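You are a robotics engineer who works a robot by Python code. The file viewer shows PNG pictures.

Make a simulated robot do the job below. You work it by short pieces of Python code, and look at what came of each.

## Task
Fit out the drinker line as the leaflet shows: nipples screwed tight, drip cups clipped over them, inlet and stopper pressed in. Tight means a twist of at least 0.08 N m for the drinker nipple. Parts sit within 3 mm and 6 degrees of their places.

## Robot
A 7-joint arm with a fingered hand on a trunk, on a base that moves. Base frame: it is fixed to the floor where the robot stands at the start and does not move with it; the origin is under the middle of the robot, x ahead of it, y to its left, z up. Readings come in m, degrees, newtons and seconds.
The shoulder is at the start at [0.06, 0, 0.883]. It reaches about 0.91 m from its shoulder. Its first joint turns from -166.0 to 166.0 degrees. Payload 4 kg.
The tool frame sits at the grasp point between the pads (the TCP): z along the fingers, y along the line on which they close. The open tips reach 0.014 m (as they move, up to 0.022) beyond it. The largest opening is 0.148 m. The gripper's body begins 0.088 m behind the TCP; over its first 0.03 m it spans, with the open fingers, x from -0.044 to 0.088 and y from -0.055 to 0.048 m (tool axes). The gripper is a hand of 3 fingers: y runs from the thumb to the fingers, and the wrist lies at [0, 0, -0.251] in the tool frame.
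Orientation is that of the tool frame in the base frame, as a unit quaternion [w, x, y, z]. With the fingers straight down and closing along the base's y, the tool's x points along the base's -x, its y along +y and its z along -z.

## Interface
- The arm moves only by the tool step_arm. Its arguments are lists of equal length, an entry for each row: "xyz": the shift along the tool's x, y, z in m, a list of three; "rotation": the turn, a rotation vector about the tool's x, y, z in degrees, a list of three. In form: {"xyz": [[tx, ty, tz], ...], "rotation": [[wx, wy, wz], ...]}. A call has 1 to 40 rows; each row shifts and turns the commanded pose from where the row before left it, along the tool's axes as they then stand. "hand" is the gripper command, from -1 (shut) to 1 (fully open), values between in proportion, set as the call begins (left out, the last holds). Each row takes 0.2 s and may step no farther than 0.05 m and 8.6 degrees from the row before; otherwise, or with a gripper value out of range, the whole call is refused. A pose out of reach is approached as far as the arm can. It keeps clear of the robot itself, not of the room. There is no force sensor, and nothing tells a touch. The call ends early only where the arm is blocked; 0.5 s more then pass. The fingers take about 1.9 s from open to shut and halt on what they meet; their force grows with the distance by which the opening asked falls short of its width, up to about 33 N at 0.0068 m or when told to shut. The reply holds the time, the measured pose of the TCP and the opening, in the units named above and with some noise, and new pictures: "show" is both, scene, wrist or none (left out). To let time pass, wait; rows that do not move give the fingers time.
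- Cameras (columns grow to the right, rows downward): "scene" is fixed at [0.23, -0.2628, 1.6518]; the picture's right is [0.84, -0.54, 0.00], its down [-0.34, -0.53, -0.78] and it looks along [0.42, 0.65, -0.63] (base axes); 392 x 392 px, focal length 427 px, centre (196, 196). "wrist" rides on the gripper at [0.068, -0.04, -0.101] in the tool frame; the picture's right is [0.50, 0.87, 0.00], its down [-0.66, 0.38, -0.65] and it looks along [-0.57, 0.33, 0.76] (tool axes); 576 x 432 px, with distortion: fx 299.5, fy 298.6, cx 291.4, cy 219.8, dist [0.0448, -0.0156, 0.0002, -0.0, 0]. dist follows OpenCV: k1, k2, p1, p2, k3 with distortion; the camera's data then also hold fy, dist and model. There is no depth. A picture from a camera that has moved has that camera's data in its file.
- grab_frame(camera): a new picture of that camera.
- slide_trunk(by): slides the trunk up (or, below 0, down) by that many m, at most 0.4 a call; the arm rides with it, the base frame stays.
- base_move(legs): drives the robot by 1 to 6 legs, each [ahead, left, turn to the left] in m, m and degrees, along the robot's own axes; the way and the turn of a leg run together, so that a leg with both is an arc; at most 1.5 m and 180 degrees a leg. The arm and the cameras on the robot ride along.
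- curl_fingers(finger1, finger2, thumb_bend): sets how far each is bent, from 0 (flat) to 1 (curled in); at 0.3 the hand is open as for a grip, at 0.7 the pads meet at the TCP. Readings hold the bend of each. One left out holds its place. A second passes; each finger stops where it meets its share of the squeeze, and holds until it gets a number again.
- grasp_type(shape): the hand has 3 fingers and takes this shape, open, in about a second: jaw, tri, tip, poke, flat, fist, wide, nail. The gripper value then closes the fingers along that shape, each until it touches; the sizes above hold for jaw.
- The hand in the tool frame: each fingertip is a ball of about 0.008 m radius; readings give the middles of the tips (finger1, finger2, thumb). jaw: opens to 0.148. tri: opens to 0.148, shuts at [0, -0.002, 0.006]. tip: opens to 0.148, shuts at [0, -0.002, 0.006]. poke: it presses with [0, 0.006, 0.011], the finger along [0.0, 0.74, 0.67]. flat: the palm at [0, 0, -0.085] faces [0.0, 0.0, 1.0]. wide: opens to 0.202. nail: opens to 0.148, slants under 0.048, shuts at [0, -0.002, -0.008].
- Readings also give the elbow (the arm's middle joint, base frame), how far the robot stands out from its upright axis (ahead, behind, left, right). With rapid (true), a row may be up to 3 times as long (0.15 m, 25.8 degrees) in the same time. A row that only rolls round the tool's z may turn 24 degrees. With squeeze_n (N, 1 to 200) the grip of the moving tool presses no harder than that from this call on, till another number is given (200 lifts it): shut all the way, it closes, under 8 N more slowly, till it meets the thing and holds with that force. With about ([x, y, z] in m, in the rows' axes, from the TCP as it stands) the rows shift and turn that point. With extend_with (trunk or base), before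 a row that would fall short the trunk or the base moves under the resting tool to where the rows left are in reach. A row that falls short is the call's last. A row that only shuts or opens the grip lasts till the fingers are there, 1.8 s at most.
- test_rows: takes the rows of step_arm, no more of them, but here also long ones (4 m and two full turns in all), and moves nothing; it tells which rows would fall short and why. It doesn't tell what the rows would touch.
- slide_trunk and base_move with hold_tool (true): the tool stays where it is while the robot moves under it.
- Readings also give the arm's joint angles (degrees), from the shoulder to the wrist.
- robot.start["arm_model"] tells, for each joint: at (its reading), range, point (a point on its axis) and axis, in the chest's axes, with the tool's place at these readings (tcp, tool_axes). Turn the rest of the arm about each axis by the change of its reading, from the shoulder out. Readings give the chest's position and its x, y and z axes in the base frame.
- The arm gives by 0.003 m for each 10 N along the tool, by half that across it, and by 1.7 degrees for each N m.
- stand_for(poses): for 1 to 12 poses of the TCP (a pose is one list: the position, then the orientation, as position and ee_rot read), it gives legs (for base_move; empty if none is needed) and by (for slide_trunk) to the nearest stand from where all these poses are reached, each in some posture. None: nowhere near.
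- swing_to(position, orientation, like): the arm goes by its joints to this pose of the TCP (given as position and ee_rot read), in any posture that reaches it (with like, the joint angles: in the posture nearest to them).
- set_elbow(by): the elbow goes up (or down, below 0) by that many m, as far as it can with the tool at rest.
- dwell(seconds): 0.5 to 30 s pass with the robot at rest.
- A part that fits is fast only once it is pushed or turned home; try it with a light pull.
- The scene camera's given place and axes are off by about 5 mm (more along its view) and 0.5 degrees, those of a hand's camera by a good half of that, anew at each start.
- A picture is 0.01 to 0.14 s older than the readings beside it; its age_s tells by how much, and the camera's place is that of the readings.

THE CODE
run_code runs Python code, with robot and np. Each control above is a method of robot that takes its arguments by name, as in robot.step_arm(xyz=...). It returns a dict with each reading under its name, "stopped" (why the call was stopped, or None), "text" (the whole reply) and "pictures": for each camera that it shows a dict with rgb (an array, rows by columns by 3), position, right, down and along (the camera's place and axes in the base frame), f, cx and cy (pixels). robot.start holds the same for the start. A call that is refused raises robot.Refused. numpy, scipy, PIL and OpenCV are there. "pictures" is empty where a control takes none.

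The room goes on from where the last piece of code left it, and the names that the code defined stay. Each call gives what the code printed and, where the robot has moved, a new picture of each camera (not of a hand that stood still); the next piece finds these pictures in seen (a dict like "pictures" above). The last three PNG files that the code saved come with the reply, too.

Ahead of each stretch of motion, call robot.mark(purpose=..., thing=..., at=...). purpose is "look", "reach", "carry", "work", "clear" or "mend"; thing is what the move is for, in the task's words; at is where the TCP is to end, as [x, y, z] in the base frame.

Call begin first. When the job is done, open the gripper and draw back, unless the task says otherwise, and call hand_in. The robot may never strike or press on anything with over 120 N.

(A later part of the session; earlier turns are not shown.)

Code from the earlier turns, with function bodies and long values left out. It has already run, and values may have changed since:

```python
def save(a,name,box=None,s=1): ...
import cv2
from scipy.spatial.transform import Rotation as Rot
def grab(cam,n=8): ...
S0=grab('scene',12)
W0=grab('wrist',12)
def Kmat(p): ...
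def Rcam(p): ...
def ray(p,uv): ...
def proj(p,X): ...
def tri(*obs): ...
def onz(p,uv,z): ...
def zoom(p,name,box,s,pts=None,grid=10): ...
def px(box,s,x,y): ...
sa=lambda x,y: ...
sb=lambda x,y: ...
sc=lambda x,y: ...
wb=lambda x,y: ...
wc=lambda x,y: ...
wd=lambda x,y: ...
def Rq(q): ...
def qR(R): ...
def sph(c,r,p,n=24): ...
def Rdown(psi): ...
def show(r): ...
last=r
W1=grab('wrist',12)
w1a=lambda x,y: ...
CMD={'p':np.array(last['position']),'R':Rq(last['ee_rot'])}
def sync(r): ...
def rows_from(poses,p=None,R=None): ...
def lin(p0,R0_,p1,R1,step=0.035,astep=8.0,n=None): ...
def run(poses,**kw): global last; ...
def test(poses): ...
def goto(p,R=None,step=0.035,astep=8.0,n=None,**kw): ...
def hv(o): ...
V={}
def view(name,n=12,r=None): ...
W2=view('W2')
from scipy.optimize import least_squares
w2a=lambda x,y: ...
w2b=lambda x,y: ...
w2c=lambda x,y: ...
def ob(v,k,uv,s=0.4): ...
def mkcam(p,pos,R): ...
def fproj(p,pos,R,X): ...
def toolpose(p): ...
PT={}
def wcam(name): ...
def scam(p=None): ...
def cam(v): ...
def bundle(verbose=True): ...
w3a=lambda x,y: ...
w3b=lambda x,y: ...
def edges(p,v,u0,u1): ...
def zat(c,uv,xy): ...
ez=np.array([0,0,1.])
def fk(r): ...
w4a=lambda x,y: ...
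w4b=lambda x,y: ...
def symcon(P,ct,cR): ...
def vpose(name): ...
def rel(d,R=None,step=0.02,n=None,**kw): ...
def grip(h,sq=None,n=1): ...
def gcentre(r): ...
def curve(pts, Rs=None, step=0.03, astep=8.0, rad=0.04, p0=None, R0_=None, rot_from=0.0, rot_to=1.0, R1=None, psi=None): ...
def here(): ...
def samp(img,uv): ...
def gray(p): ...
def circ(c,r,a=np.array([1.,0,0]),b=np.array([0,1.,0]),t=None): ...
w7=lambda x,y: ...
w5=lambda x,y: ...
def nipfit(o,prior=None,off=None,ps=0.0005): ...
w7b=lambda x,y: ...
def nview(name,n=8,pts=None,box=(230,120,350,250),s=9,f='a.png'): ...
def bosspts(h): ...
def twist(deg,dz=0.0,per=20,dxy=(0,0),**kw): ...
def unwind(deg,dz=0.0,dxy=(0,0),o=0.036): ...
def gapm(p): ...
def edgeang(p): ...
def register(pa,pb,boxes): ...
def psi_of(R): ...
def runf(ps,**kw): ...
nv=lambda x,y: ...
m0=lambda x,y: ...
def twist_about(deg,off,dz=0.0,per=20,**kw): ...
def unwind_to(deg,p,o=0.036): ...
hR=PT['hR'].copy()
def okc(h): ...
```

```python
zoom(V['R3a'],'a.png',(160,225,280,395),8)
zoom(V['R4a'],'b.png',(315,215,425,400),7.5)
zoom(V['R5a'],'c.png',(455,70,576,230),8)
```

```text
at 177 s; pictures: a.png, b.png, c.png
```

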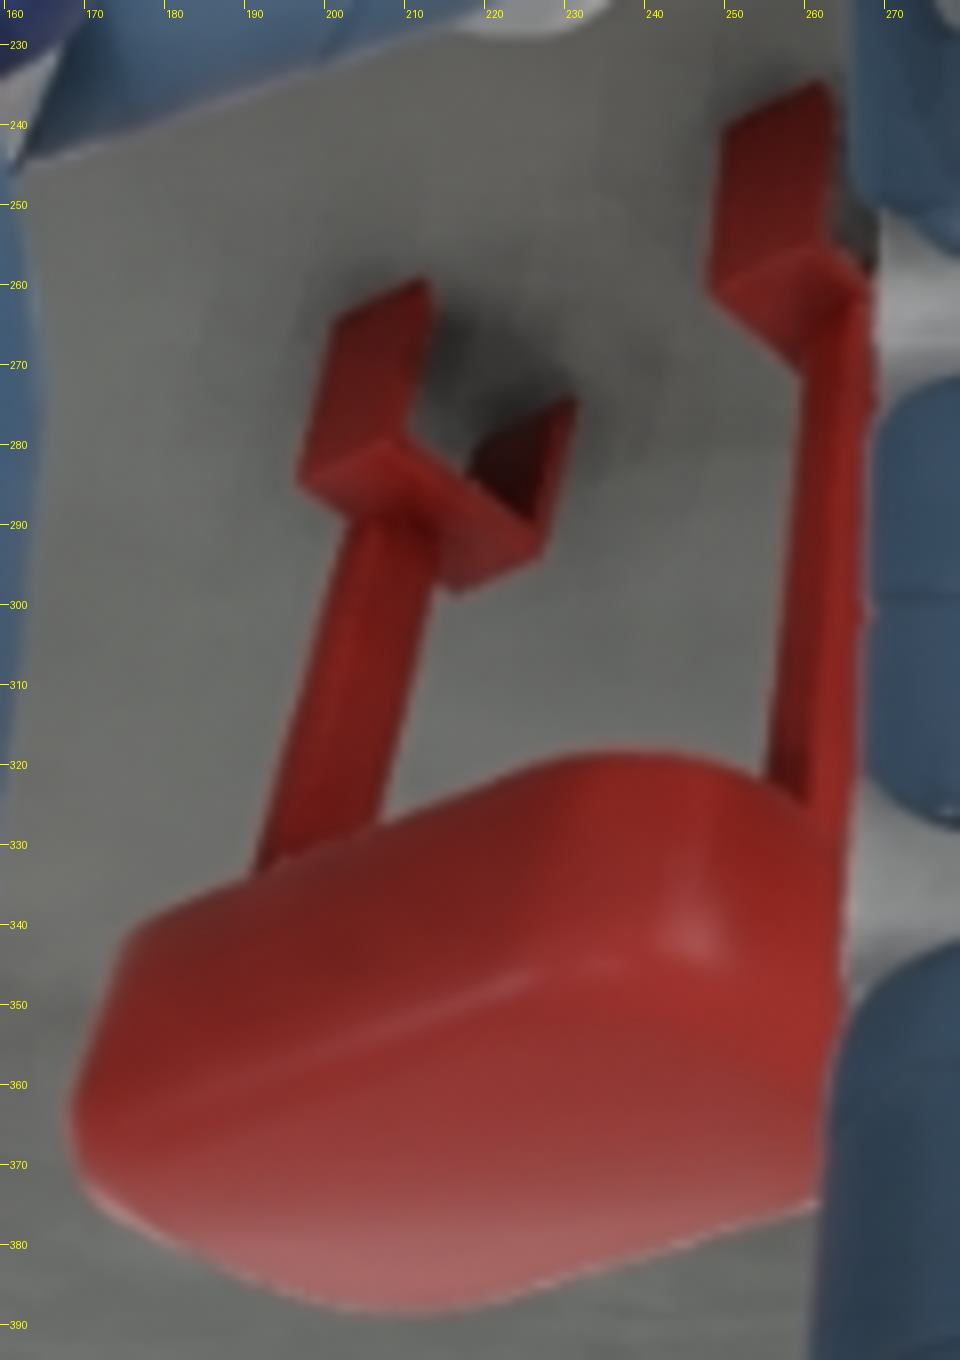

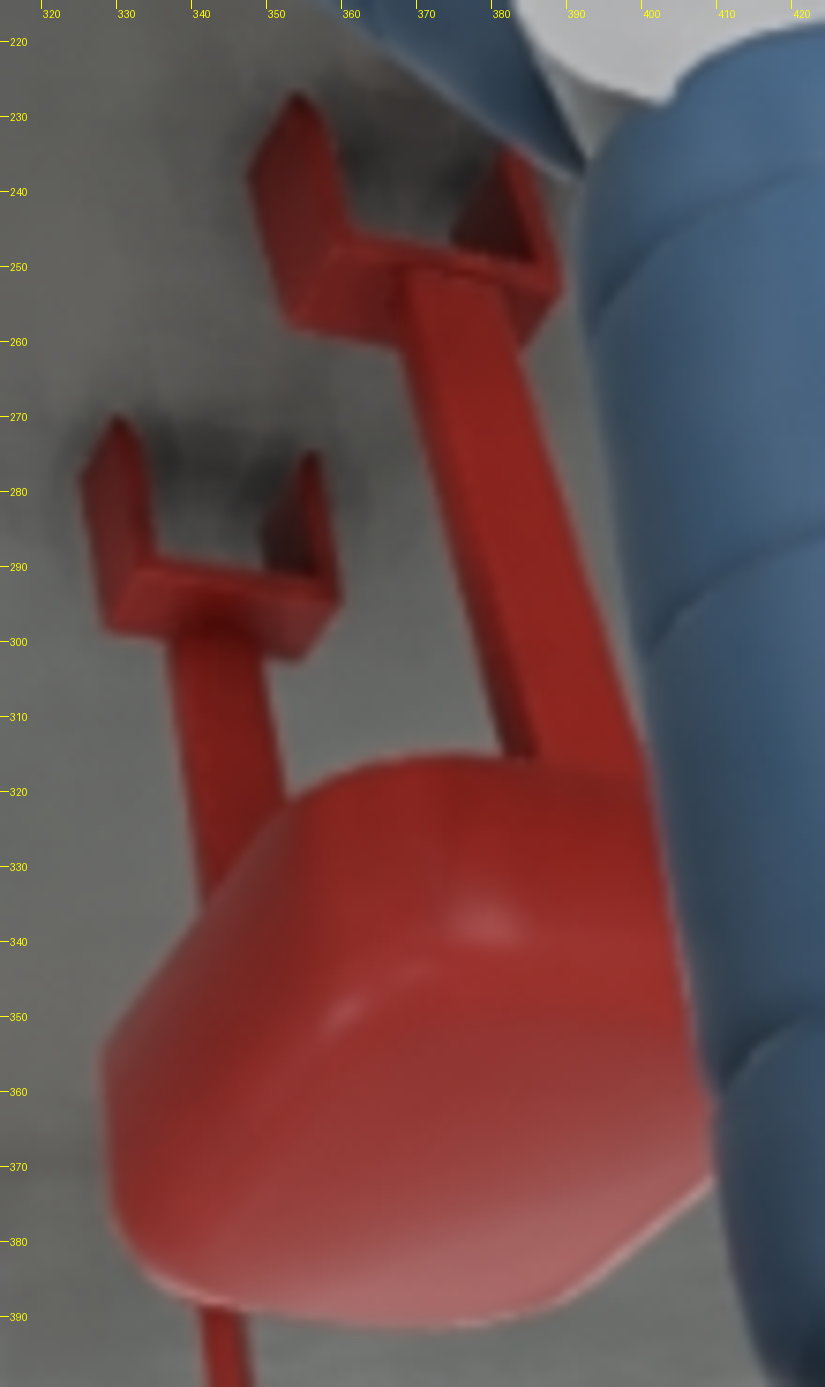

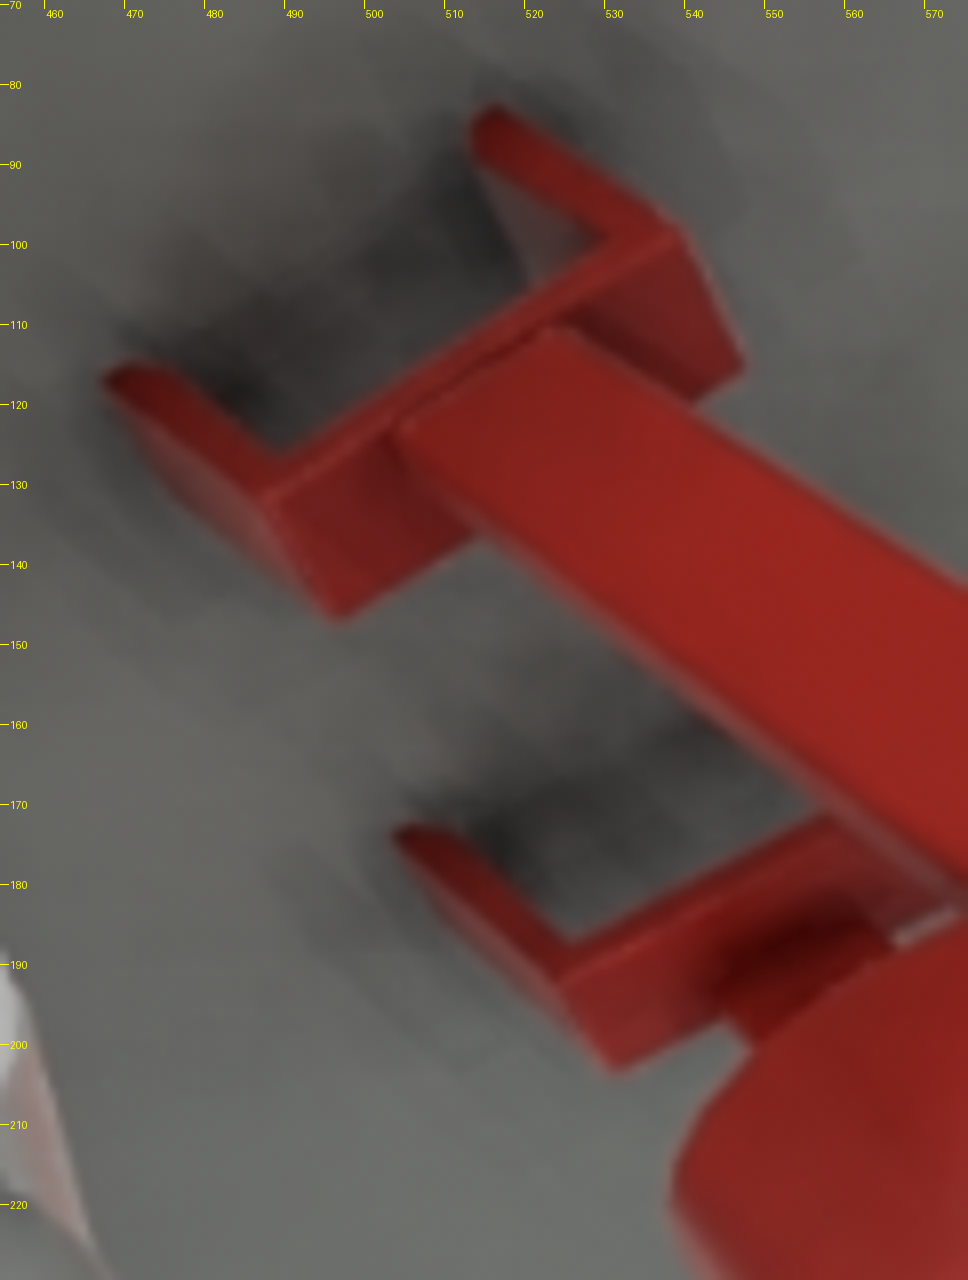

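```python
from scipy.spatial import ConvexHull
ZT=0.7995
c=wcam('W0'); fR=onz(c,wc(278,487),ZT); fL=onz(c,wc(545,503),ZT); print(fR,fL,np.linalg.norm(fR-fL))
def redness(p):
    im=p['rgb'].astype(float); return (im[...,0]-(im[...,1]+im[...,2])/2)/(im.sum(2)/3+25)
def contour_pts(p,box,fn=redness,th=None,maxn=400,occl=True,excl=()):
    # subpixel outline points of the coloured thing; edges against the blue fingers are left out
    F=fn(p); im=p['rgb'].astype(float); out=[]
    from scipy.ndimage import maximum_filter, minimum_filter
    hi=maximum_filter(F,5); lo=minimum_filter(F,5)
    G=F-(0.55*np.clip(lo,-0.05,None)+0.45*hi); ok=(hi>0.3)&(lo<0.15)
    blue=maximum_filter(((im[...,2]-im[...,0])>14).astype(float),7)>0
    if occl: ok&=~blue
    x0,y0,x1,y1=box
    for v in range(max(y0,1),min(y1,F.shape[0]-2)):
        for u in range(max(x0,1),min(x1,F.shape[1]-2)):
            if not ok[v,u]: continue
            if any(b[0]<=u<b[2] and b[1]<=v<b[3] for b in excl): continue
            gx=abs(F[v,u+1]-F[v,u-1]); gy=abs(F[v+1,u]-F[v-1,u])
            if gx>=gy and G[v,u]*G[v,u+1]<0: out.append((u+G[v,u]/(G[v,u]-G[v,u+1]),v))
            elif gy>gx and G[v,u]*G[v+1,u]<0: out.append((u,v+G[v,u]/(G[v,u]-G[v+1,u])))
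    out=np.array(out)
    return out[np.linspace(0,len(out)-1,min(maxn,len(out))).astype(int)]
CUP=dict(s=0.031,cw=0.007,co=0.0155,ci=0.012,zb0=0.022,zb1=0.026,sl=0.033,lt=0.003,lw=0.006,L=0.04,Wd=0.026,rc=0.014,zt0=0.078,zt1=0.1,rt=0.005,dd=0.0)
def boxp(a0,a1,b0,b1,z0,z1): return np.array([[a,b,z] for a in(a0,a1) for b in(b0,b1) for z in(z0,z1)])
def cup_parts(m):
    P=[]
    for g in(-1,1):
        a0,a1=g*m['s']-m['cw'],g*m['s']+m['cw']
        P+=[boxp(a0,a1,-m['co'],m['co'],m['zb0'],m['zb1']),boxp(a0,a1,m['ci'],m['co'],0,m['zb1']),boxp(a0,a1,-m['co'],-m['ci'],0,m['zb1']),boxp(g*m['sl']-m['lt'],g*m['sl']+m['lt'],-m['lw'],m['lw'],m['zb1']-0.001,m['zt0']+0.005)]
    T=[]; th=np.linspace(0,np.pi/2,6)
    for dr,z in [(m['dd'],m['zt0'])]+[(-m['rt']*(1-np.cos(f)),m['zt1']-m['rt']+m['rt']*np.sin(f)) for f in np.linspace(0,np.pi/2,4)]:
        for ga in(-1,1):
            for gb in(-1,1):
                T+=[[ga*(m['L']-m['rc']+(m['rc']+dr)*np.cos(t)),gb*(m['Wd']-m['rc']+(m['rc']+dr)*np.sin(t)),z] for t in th]
    return P+[np.array(T)]
def sil_dist(c,parts,pts):
    best=np.full(len(pts),1e9); R=Rcam(c)
    for X in parts:
        Xc=(X-c['position'])@R; n=Xc[:,:2]/Xc[:,2:]
        eq=ConvexHull(n,qhull_options='QJ1e-12' if False else 'Qt').equations; best=np.minimum(best,(pts@eq[:,:2].T+eq[:,2]).max(1))
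    return best*c['f']
def undist(c,pts): return cv2.undistortPoints(pts.reshape(-1,1,2).astype(float),Kmat(c),np.array(c.get('dist',np.zeros(5)),float))[:,0]
def Rz(d): return Rot.from_euler('z',d,degrees=True).as_matrix()
def place(parts,t,R): return [X@R.T+t for X in parts]
def outline(c,parts):
    out=[]
    for X in parts:
        uv=proj(c,X); h=ConvexHull(uv).vertices; q=uv[np.r_[h,h[0]]]
        for a,b in zip(q[:-1],q[1:]):
            n=max(1,int(np.linalg.norm(b-a)/1.5)); out+=[a+(b-a)*i/n for i in range(n)]
    out=np.array(out); d=sil_dist(c,parts,undist(c,out)); return out[d>-0.3]
DA=[('W0',(135,225,210,295),()),('R3a',(160,228,264,395),()),('R4a',(320,222,415,395),[(335,387,355,400)]),('R5a',(460,75,576,280),()),('R7',(0,90,120,230),()),('R5',(0,0,105,90),()),('S',(203,238,247,296),())]
CA=[(cam(v),contour_pts(S0 if v=='S' else V[v],b,excl=e,maxn=300)) for v,b,e in DA]
CA=[(c,q,undist(c,q)) for c,q in CA]
keys=list(CUP)
d=fL-fR; yawA=np.degrees(np.arctan2(d[1],d[0])); cA=(fR+fL)/2+0.0155*np.array([np.sin(np.radians(yawA)),-np.cos(np.radians(yawA)),0]); print(cA,yawA)
def fA(x):
    m=dict(zip(keys,x[4:4+len(keys)])); parts=place(cup_parts(m),np.array([x[0],x[1],x[3]]),Rz(x[2]*1000)); o=x[4+len(keys):].reshape(-1,2)
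    return np.concatenate([sil_dist(c,parts,n+o[i]*2) for i,(c,q,n) in enumerate(CA)]+[o.ravel()*2*300/0.8*3,[(x[3]-ZT)/0.0003]])
x0=np.r_[cA[:2],yawA/1000,ZT,[CUP[k] for k in keys],np.zeros(2*len(CA))]
for fs in(3,0.6):
    s=least_squares(fA,x0,x_scale=1e-3,loss='soft_l1' if fs>1 else 'cauchy',f_scale=fs,diff_step=None,max_nfev=40); x0=s.x
CUP=dict(zip(keys,s.x[4:4+len(keys)])); print({k:round(v*1e3,1) for k,v in CUP.items()},s.x[:4],np.median(np.abs(s.fun)),s.x[4+len(keys):]*600)
poseA=(np.array([s.x[0],s.x[1],s.x[3]]),s.x[2]*1000)
parts=place(cup_parts(CUP),poseA[0],Rz(poseA[1]))
zoom(V['R3a'],'a.png',(160,225,280,395),6,outline(wcam('R3a'),parts))
zoom(V['R5a'],'b.png',(455,70,576,280),5,outline(wcam('R5a'),parts))
zoom(W0,'c.png',(130,220,210,300),10,outline(wcam('W0'),parts))
```

```text
[0.667  0.2346 0.7995] [0.6407 0.2914 0.7995] 0.06258698763267376
[0.6679 0.2695 0.7995] 114.8527898342859
{'s': np.float64(31.4), 'cw': np.float64(7.3), 'co': np.float64(14.6), 'ci': np.float64(11.6), 'zb0': np.float64(22.7), 'zb1': np.float64(25.4), 'sl': np.float64(35.5), 'lt': np.float64(3.2), 'lw': np.float64(5.2), 'L': np.float64(38.9), 'Wd': np.float64(25.9), 'rc': np.float64(16.7), 'zt0': np.float64(88.8), 'zt1': np.float64(110.3), 'rt': np.float64(8.2), 'dd': np.float64(-0.2)} [0.6671 0.2692 0.1154 0.7996] 0.18696838238204969 [-0.0385  0.0927  0.1793  0.1026  0.0615  0.0852  0.6506 -0.0168  1.0125  0.6687  0.0959 -0.0421 -0.2743  0.0485]
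at 177 s; pictures: a.png, b.png, c.png
```

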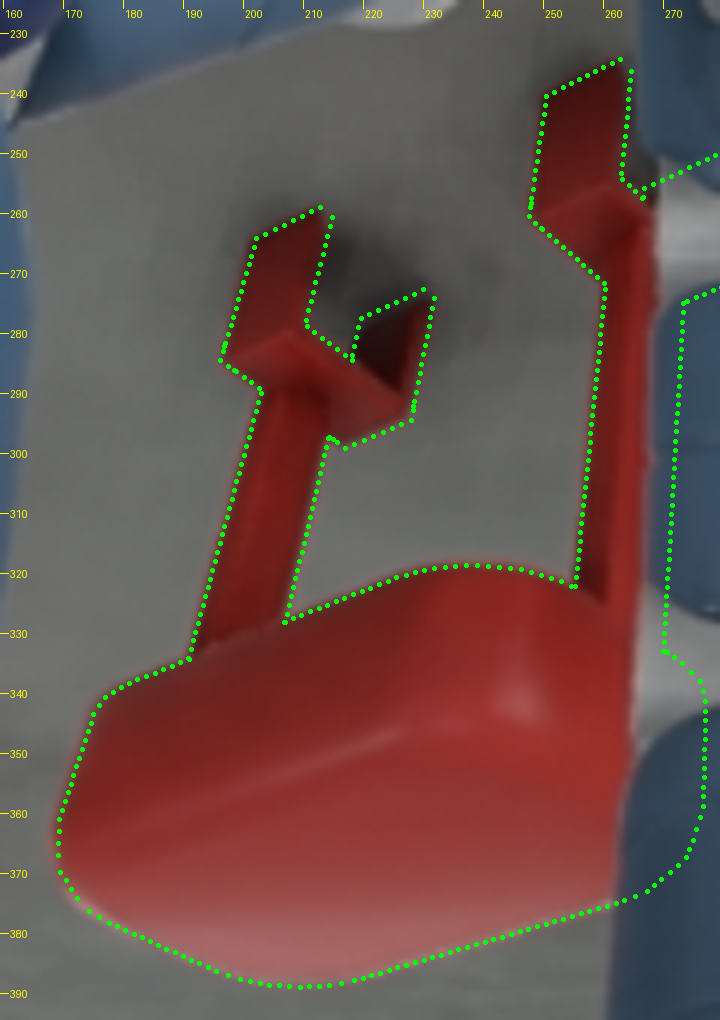

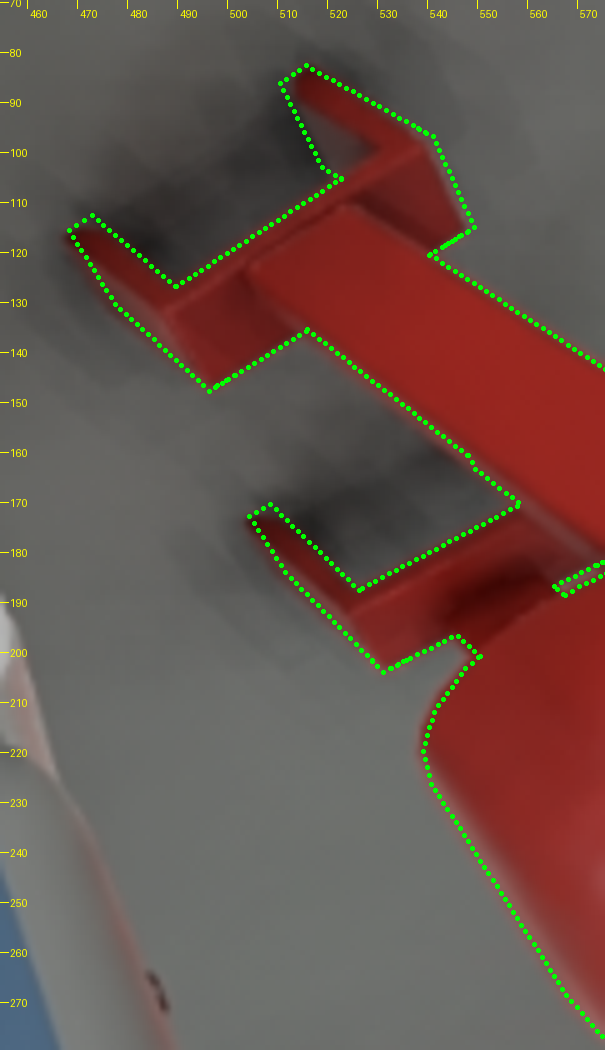

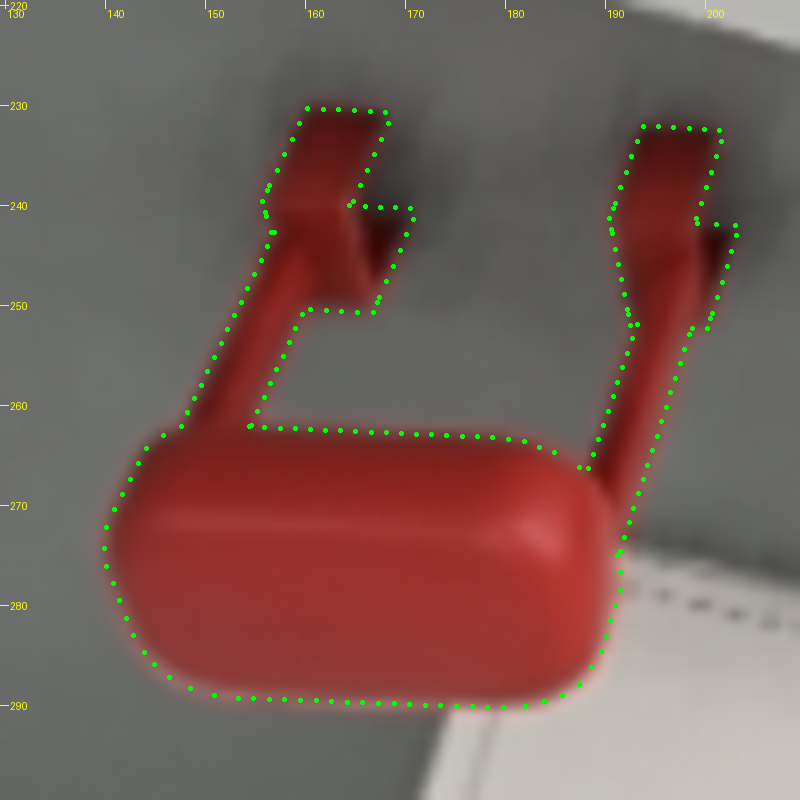

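```python
CP=cup_parts(CUP)
def cupfit(D,t0,yaw0,free=False,R0_=None,sig=0.8,zprior=True):
    C=[(c,undist(c,q)) for c,q in D]; Ri=Rz(yaw0) if R0_ is None else R0_
    def pose(x): return np.array(t0)+x[:3],Rot.from_rotvec(x[3:6]*10).as_matrix()@Ri
    def f(x):
        parts=place(CP,*pose(x)); o=x[6:].reshape(-1,2)
        return np.concatenate([sil_dist(c,parts,n+o[i]*2) for i,(c,n) in enumerate(C)]+[o.ravel()*600/sig*3,[] if free else x[2:5]/0.00002])
    x=np.zeros(6+2*len(C))
    for fs in(4,0.6):
        s=least_squares(f,x,x_scale=1e-3,loss='soft_l1' if fs>1 else 'cauchy',f_scale=fs,max_nfev=40); x=s.x
    t,R=pose(x); print('cup',t,'yaw %.1f'%np.degrees(np.arctan2(R[1,0],R[0,0])),'up',R[:,2],'med res %.2f'%np.median(np.abs(s.fun)),np.round(x[6:]*600,1))
    return t,R
S_=scam()
f1=onz(S_,sc(1045,560),ZT+0.01); f2_=onz(S_,sc(1130,745),ZT+0.01); d=f1-f2_; print(f1,f2_)
tB,RB=cupfit([(S_,contour_pts(S0,(313,266,360,332)))],[*((f1+f2_)/2)[:2],ZT],np.degrees(np.arctan2(d[1],d[0])))
c=wcam('W2'); g1=onz(c,w2c(612,112),ZT); g2=onz(c,w2c(438,255),ZT); d=g2-g1; print(g1,g2)
tC,RC=cupfit([(wcam('W2'),contour_pts(W2,(135,272,212,368))),(wcam('W0'),contour_pts(W0,(355,338,400,400))),(wcam('W1'),contour_pts(W1,(112,258,165,335))),(S_,contour_pts(S0,(146,112,175,156)))],[*((g1+g2)/2)[:2],ZT],np.degrees(np.arctan2(d[1],d[0])))
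zoom(S0,'a.png',(305,260,365,335),12,outline(S_,place(CP,tB,RB)))
zoom(W2,'b.png',(130,270,220,370),8,outline(wcam('W2'),place(CP,tC,RC)))
# tangent rays past the robot's body: least distance from the robot's axis, and at what height
def tang(c,uv,ax=(0.058,0.542)):
    o,v=ray(c,uv); t=np.dot(np.array(ax)-o[:2],v[:2])/np.dot(v[:2],v[:2]); X=o+t*v; return np.round(np.hypot(*(X[:2]-ax)),3),np.round(X,3)
for uv in [(29,255),(22,235),(10,224),(20,290),(88,388),(58,350)]: print('S',uv,tang(S_,uv))
for nm,uvs in [('W16',[(312,360),(325,328),(360,312),(330,235),(345,280),(356,308),(570,385)]),('M0',[(358,360),(368,320),(385,300),(405,180),(482,78),(570,190),(500,262)])]:
    for uv in uvs: print(nm,uv,tang(wcam(nm),uv))
O=PT['hM']; d=PT['hL']-PT['hR']; TH=np.degrees(np.arctan2(-d[0],d[1])); ex=np.array([np.cos(np.radians(TH)),np.sin(np.radians(TH)),0]); ey=np.array([-ex[1],ex[0],0])
def tf(X): X=np.array(X,float); return np.array([(X-O)@ex,(X-O)@ey,X[2]])
print(TH,'A',tf(poseA[0]),'B',tf(tB),'C',tf(tC),'robot',tf([0.058,0.542,0]),'edge',tf(onz(wcam('R5'),(463,80),ZT)),'leaf',tf(PT['leafL']),tf(onz(S_,(249,257),ZT)))
```

```text
[0.836  0.0914 0.8095] [0.8094 0.0329 0.8095]
cup [0.8216 0.0619 0.7995] yaw 64.6 up [-0.  0.  1.] med res 0.13 [-0. -0.]
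[0.7995 0.8852 0.7995] [0.8631 0.8849 0.7995]
cup [0.8375 0.8853 0.7995] yaw -0.6 up [ 0. -0.  1.] med res 0.25 [-0.   0.2 -0.   0.   0.   0.1  0.  -0.2]
S (29, 255) (np.float64(0.22), array([0.278, 0.53 , 0.887]))
S (22, 235) (np.float64(0.221), array([0.278, 0.53 , 0.954]))
S (10, 224) (np.float64(0.205), array([0.263, 0.534, 0.992]))
S (20, 290) (np.float64(0.174), array([0.232, 0.542, 0.773]))
S (88, 388) (np.float64(0.255), array([0.312, 0.516, 0.218]))
S (58, 350) (np.float64(0.208), array([0.266, 0.534, 0.474]))
W16 (312, 360) (np.float64(0.177), array([0.08 , 0.718, 0.783]))
W16 (325, 328) (np.float64(0.152), array([0.069, 0.694, 0.726]))
W16 (360, 312) (np.float64(0.087), array([0.053, 0.629, 0.692]))
W16 (330, 235) (np.float64(0.12), array([0.059, 0.662, 0.488]))
W16 (345, 280) (np.float64(0.104), array([0.055, 0.646, 0.619]))
W16 (356, 308) (np.float64(0.093), array([0.054, 0.635, 0.684]))
W16 (570, 385) (np.float64(0.141), array([0.127, 0.419, 0.856]))
M0 (358, 360) (np.float64(0.23), array([0.202, 0.721, 0.836]))
M0 (368, 320) (np.float64(0.204), array([0.176, 0.708, 0.77 ]))
M0 (385, 300) (np.float64(0.169), array([0.146, 0.687, 0.73 ]))
M0 (405, 180) (np.float64(0.047), array([0.072, 0.587, 0.403]))
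M0 (482, 78) (np.float64(0.208), array([0.106, 0.34 , 0.333]))
M0 (570, 190) (np.float64(0.152), array([0.075, 0.391, 0.668]))
M0 (500, 262) (np.float64(0.021), array([0.055, 0.522, 0.705]))
8.46198803085235 A [ 0.1297 -0.2604  0.7996] B [ 0.252  -0.4882  0.7995] C [0.3889 0.3239 0.7995] robot [-0.4326  0.099   0.    ] edge [-0.1088 -0.1777  0.7995] leaf [0.2376 0.1735 0.8035] [ 0.2395 -0.243   0.7995]
at 177 s; pictures: a.png, b.png
```

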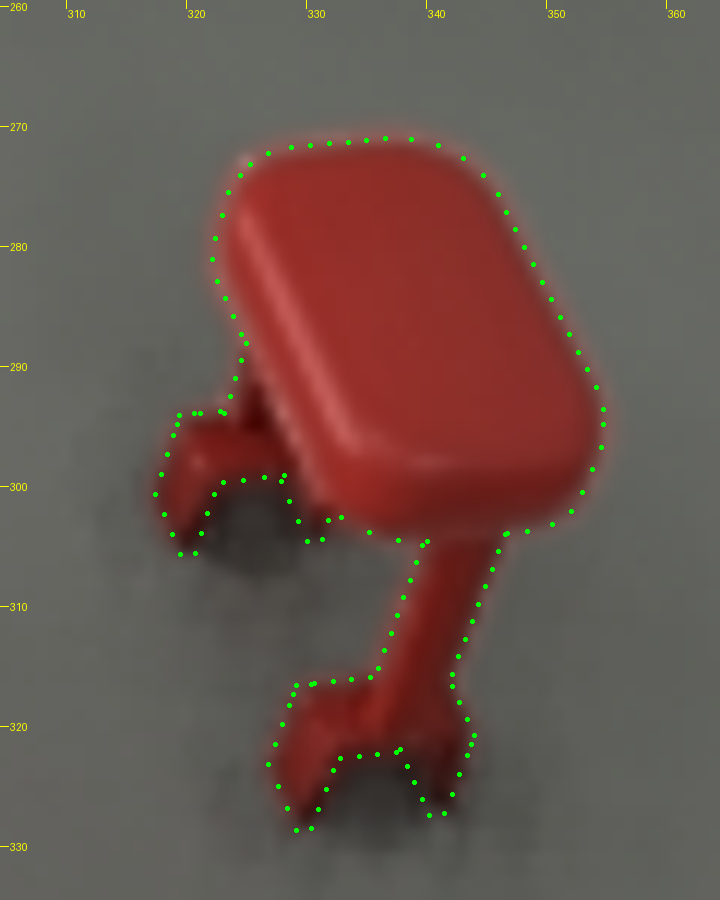

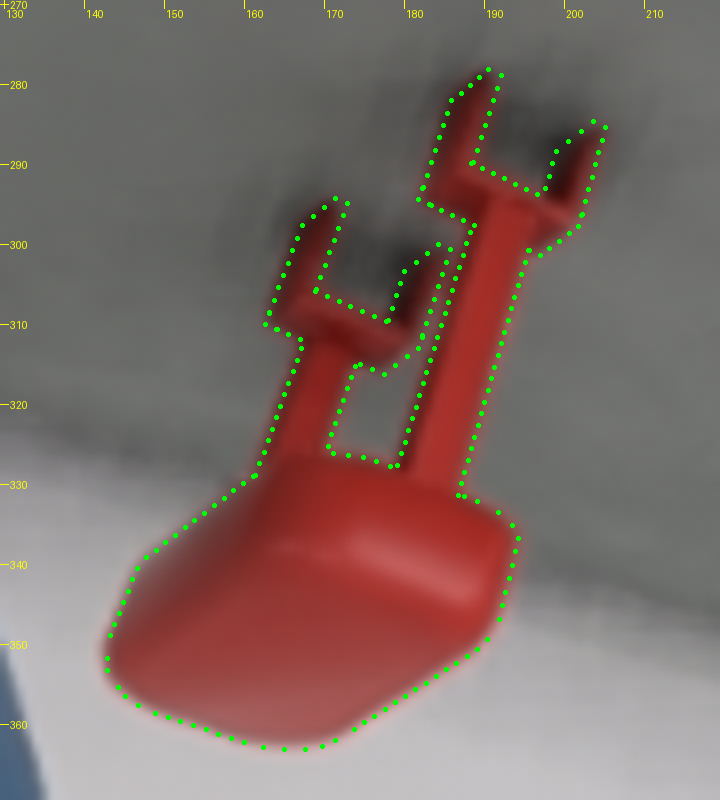

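```python
def T2B(x,y,z): return np.array([O[0],O[1],0])+ex*x+ey*y+ez*z
def onplane(c,uv,p0,n):
    o,v=ray(c,uv); return o+v*np.dot(p0-o,n)/np.dot(v,n)
zoom(V['W11'],'a.png',(400,120,560,230),8)
zoom(V['R3a'],'b.png',(50,120,350,240),4.5)
zoom(V['W15'],'c.png',(440,10,576,140),8)
c=wcam('W2')
for nm,uv in [('pipe top near edge',w2a(1040,603)),('pipe bottom near',w2a(1045,548)),('blk top near a',w2a(462,196)),('blk top near b',w2a(522,236)),('blk foot',w2a(553,263))]: print(nm,tf(onplane(c,uv,T2B(-0.011,0,0),ex)))
for nm,uv in [('pipe top far edge',w2a(900,690)),('blk far a',w2a(383,370)),('blk far b',w2a(452,410)),('blk foot',w2a(490,417))]: print(nm,tf(onplane(c,uv,T2B(0.011,0,0),ex)))
```

```text
pipe top near edge [-0.011   0.2643  0.8712]
pipe bottom near [-0.011   0.2646  0.8475]
blk top near a [-0.011   0.182   0.8735]
blk top near b [-0.011   0.1892  0.8725]
blk foot [-0.011   0.1935  0.8741]
pipe top far edge [0.011  0.2549 0.8697]
blk far a [0.011  0.1815 0.8769]
blk far b [0.011  0.1899 0.8753]
blk foot [0.011  0.1935 0.87  ]
at 177 s; pictures: a.png, b.png, c.png
```

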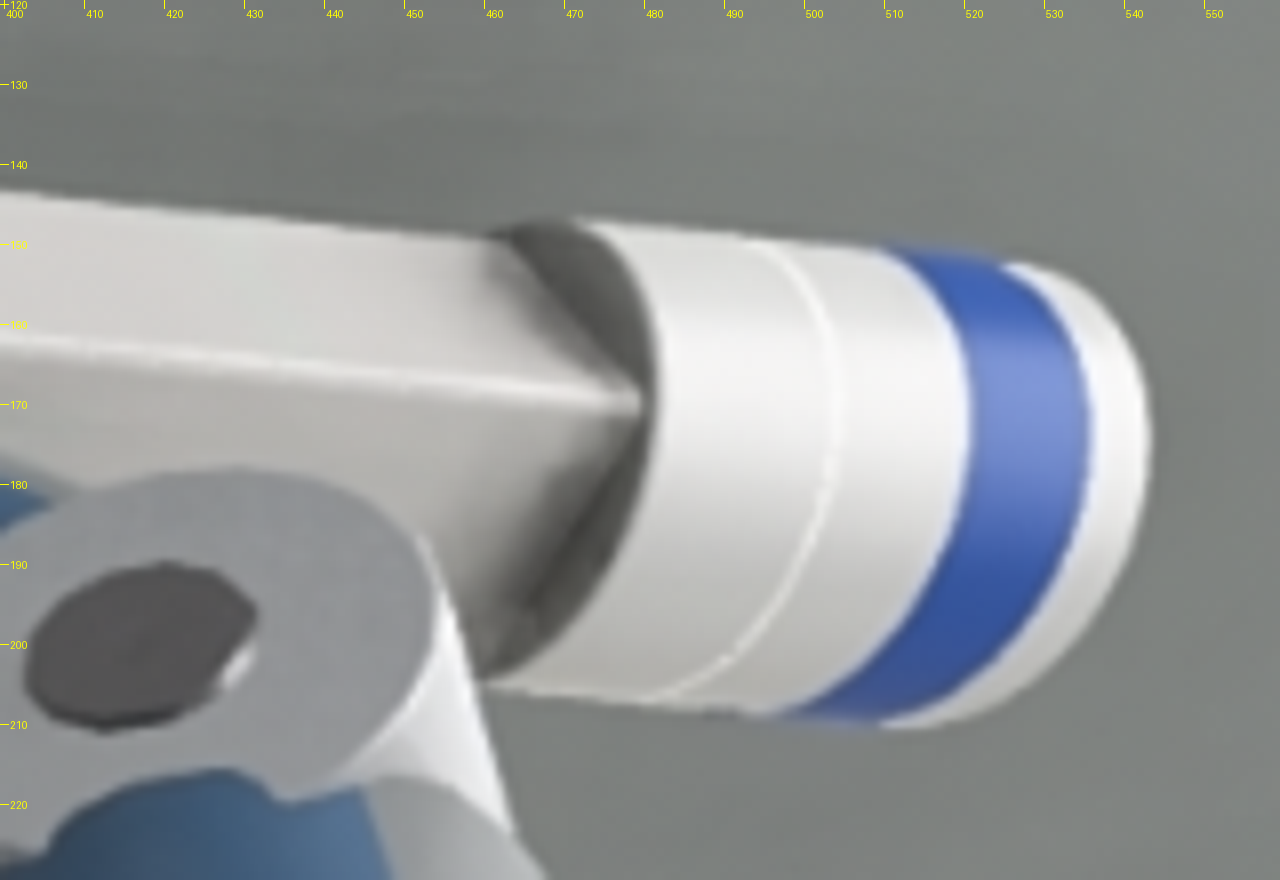

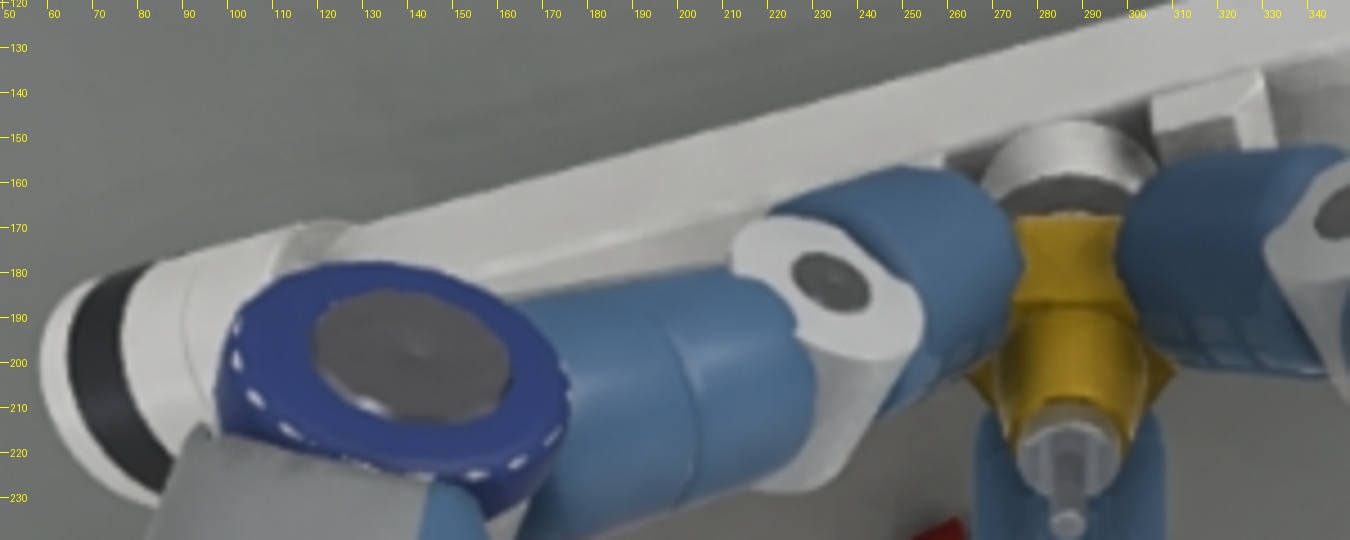

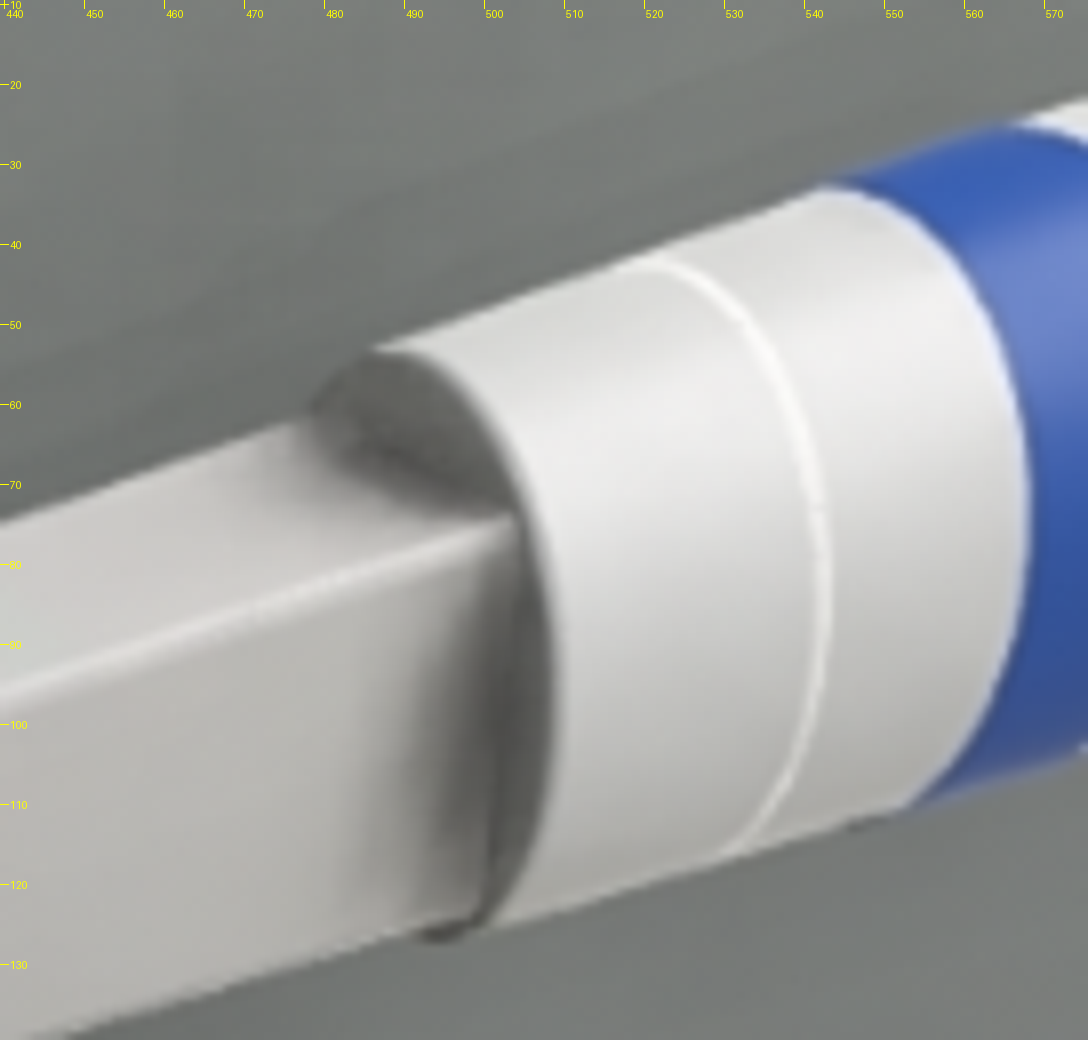

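```python
def tray_r(shift):
    cx_,cy_=CUP['L']-CUP['rc'],CUP['Wd']-CUP['rc']-shift; u=np.array([np.sqrt(3)/2,.5]); cc=np.array([cx_,cy_]); al=u@cc; pe=np.sqrt(max(cc@cc-al*al,0))
    return CUP['Wd']+0.008+shift, al+np.sqrt((CUP['rc']+0.008)**2-pe*pe)
for sft in(0.006,0.007,0.008,0.009): print(sft,tray_r(sft))
SH=0.0078
def cup_tcp(t,psi,z): return np.array([t[0],t[1],z])+Rdown(psi)@np.array([0,SH,0])
robot.mark(purpose='clear',thing='drinker nipple',at=[hR[0],hR[1],0.95])
grip(hv(0.040)); nview('R_open',n=6,f='b.png')
psiA=poseA[1]; print(psi_of(CMD['R']))
robot.mark(purpose='reach',thing='drip cup',at=cup_tcp(poseA[0],psiA,0.901).tolist())
here(); p=CMD['p']; g=cup_tcp(poseA[0],psiA,0.945)
ps=curve([[p[0],p[1],0.97],[g[0],g[1],0.975],g],rad=[0.03,0.03],rot_from=0.03,rot_to=0.95,psi=psiA-360+322,astep=8.5,step=0.025)
print(len(ps),psi_of(ps[-1][1])); test(ps); run(ps,hand=hv(0.095))
pA=view('A0'); c=wcam('A0')
zoom(pA,'a.png',(120,20,460,300),4,outline(c,place(CP,poseA[0],Rz(psiA))),grid=20)
```

```text
0.006 (np.float64(0.039913686393135084), np.float64(0.044082576386832266))
0.007 (np.float64(0.040913686393135085), np.float64(0.043255009072479325))
0.008 (np.float64(0.041913686393135086), np.float64(0.04238945276586098))
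0.009 (np.float64(0.042913686393135086), np.float64(0.04148402604922964))
t 178.2 pos [0.5255, 0.3403, 0.8958] err mm [1.7 0.8 1. ] rot err [-0.29  0.14  0.07] open 0.0416 bend [0.59, 0.59, 0.58] q [-3.3, 43.1, -52.5, 104.1, 41.4, 54.4, 172.3] chest [0.0577, 0.5397, 1.0827]
[[0.0234, 0.013, 0.0056], [-0.024, 0.0138, 0.006], [0.0004, -0.0279, 0.0054]]
R_open tcp [0.5251 0.34   0.8963] tips [[0.0234, 0.013, 0.0056], [-0.024, 0.0138, 0.006], [0.0004, -0.0279, 0.0054]] [-0.0005 -0.0005  0.0274]
37.99999999999992
12 115.42020453432463
every row is in reach
fingertips at the last pose, as now bent (base frame): [[0.658, 0.238, 0.938], [0.637, 0.281, 0.938], [0.685, 0.278, 0.939]]
t 181.1 pos [0.6592, 0.2659, 0.9442] err mm [-0.8  0.  -0.8] rot err [ 0.16  0.04 -0.  ] open 0.0943 bend [0.45, 0.45, 0.45] q [20.0, 57.8, -37.0, 53.3, 31.5, 77.1, 112.9] chest [0.0577, 0.5413, 1.0824]
at 181 s; pictures: scene, wrist, b.png, a.png
```

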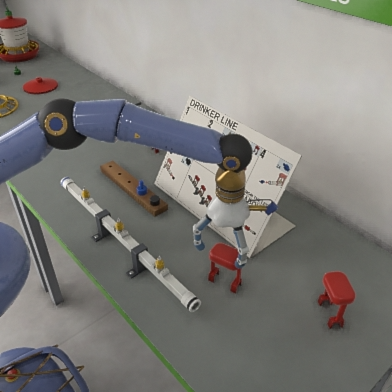

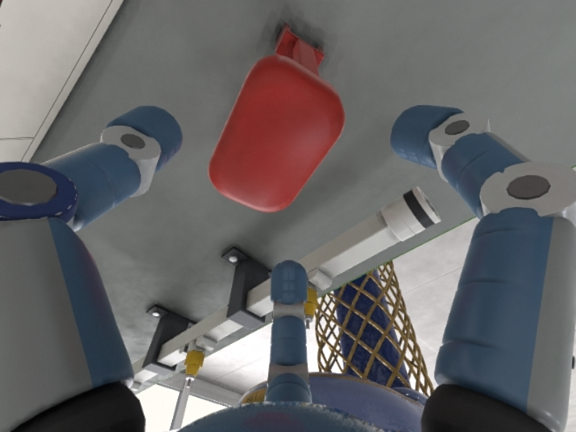

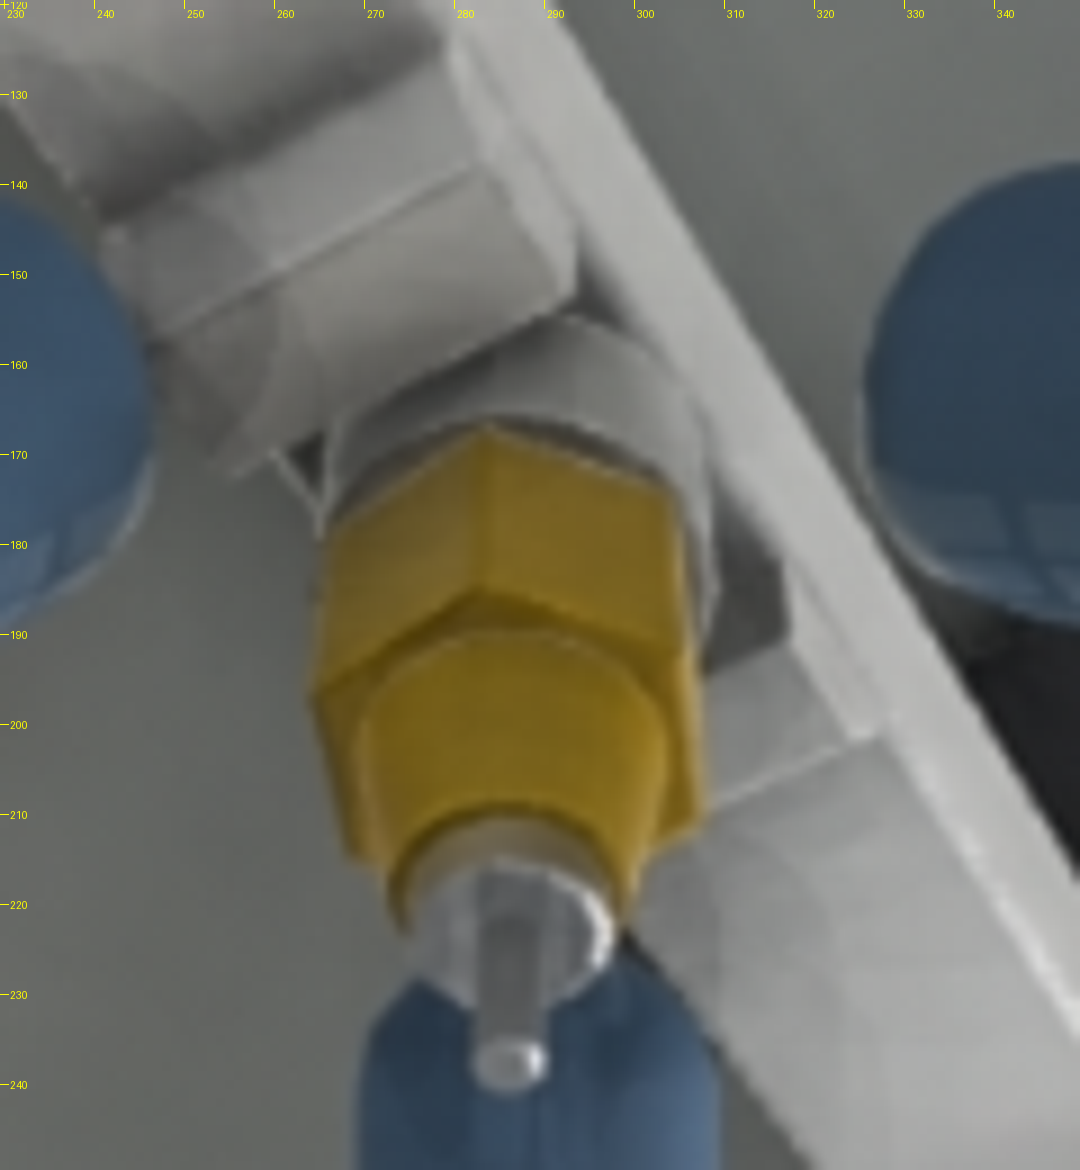

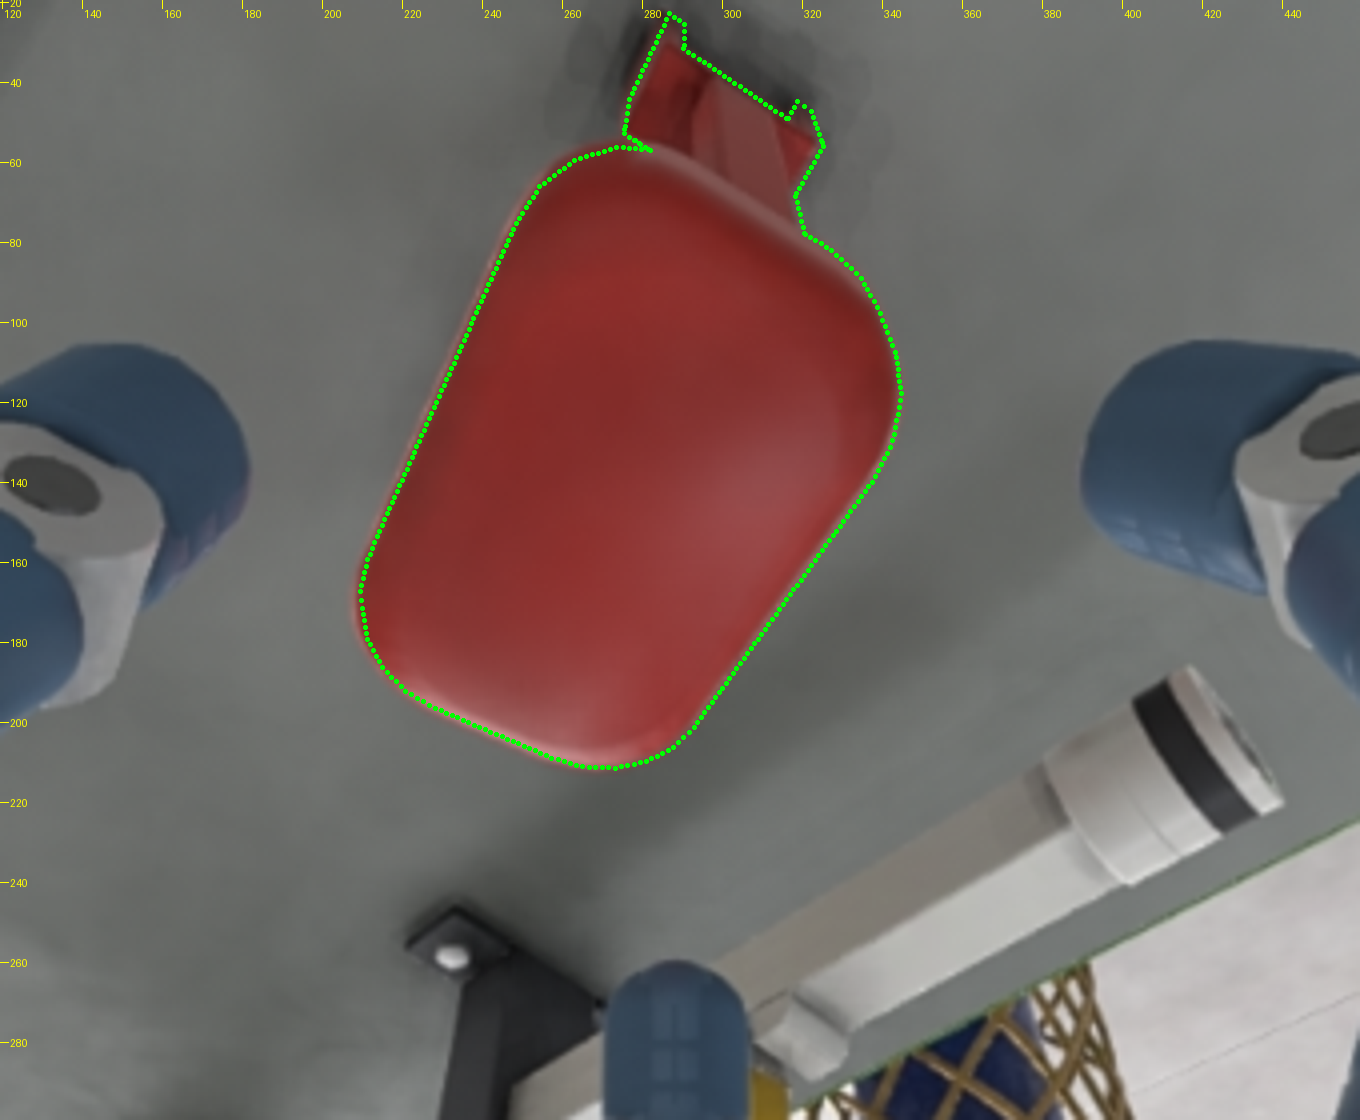

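```python
g=cup_tcp(poseA[0],psiA,0.9008)+[0.0004,0,0]
goto(g,step=0.012)
view('A1',6); t,R=toolpose(V['A1']); print(t-g)
assert np.linalg.norm(t-g)<0.003
grip(-1,30)
pA=view('A2'); c=wcam('A2'); SA=grab('scene',8)
zoom(pA,'a.png',(120,20,460,320),4,outline(c,place(CP,poseA[0],Rz(psiA))),grid=20)
zoom(SA,'b.png',(180,210,280,310),10,outline(scam(),place(CP,poseA[0],Rz(psiA))))
```

```text
t 182.2 pos [0.6611, 0.2645, 0.9006] err mm [ 0.7 -1.4 -0.2] rot err [-0.   0.  -0.1] open 0.0943 bend [0.45, 0.45, 0.45] q [19.9, 60.6, -35.8, 55.8, 32.4, 72.1, 112.1] chest [0.0579, 0.5413, 1.0824]
[ 0.     -0.0016  0.0001]
t 183.7 pos [0.6612, 0.2647, 0.9006] err mm [ 0.8 -1.2 -0.2] rot err [-0.   0.  -0.1] open 0.0625 bend [0.59, 0.59, 0.51] q [19.9, 60.5, -35.9, 55.9, 32.4, 72.0, 112.1] chest [0.0579, 0.5413, 1.0823]
[[0.0229, 0.0185, 0.0026], [-0.0235, 0.0205, 0.0025], [0.0003, -0.0422, 0.0053]]
at 184 s; pictures: scene, wrist, a.png, b.png
```

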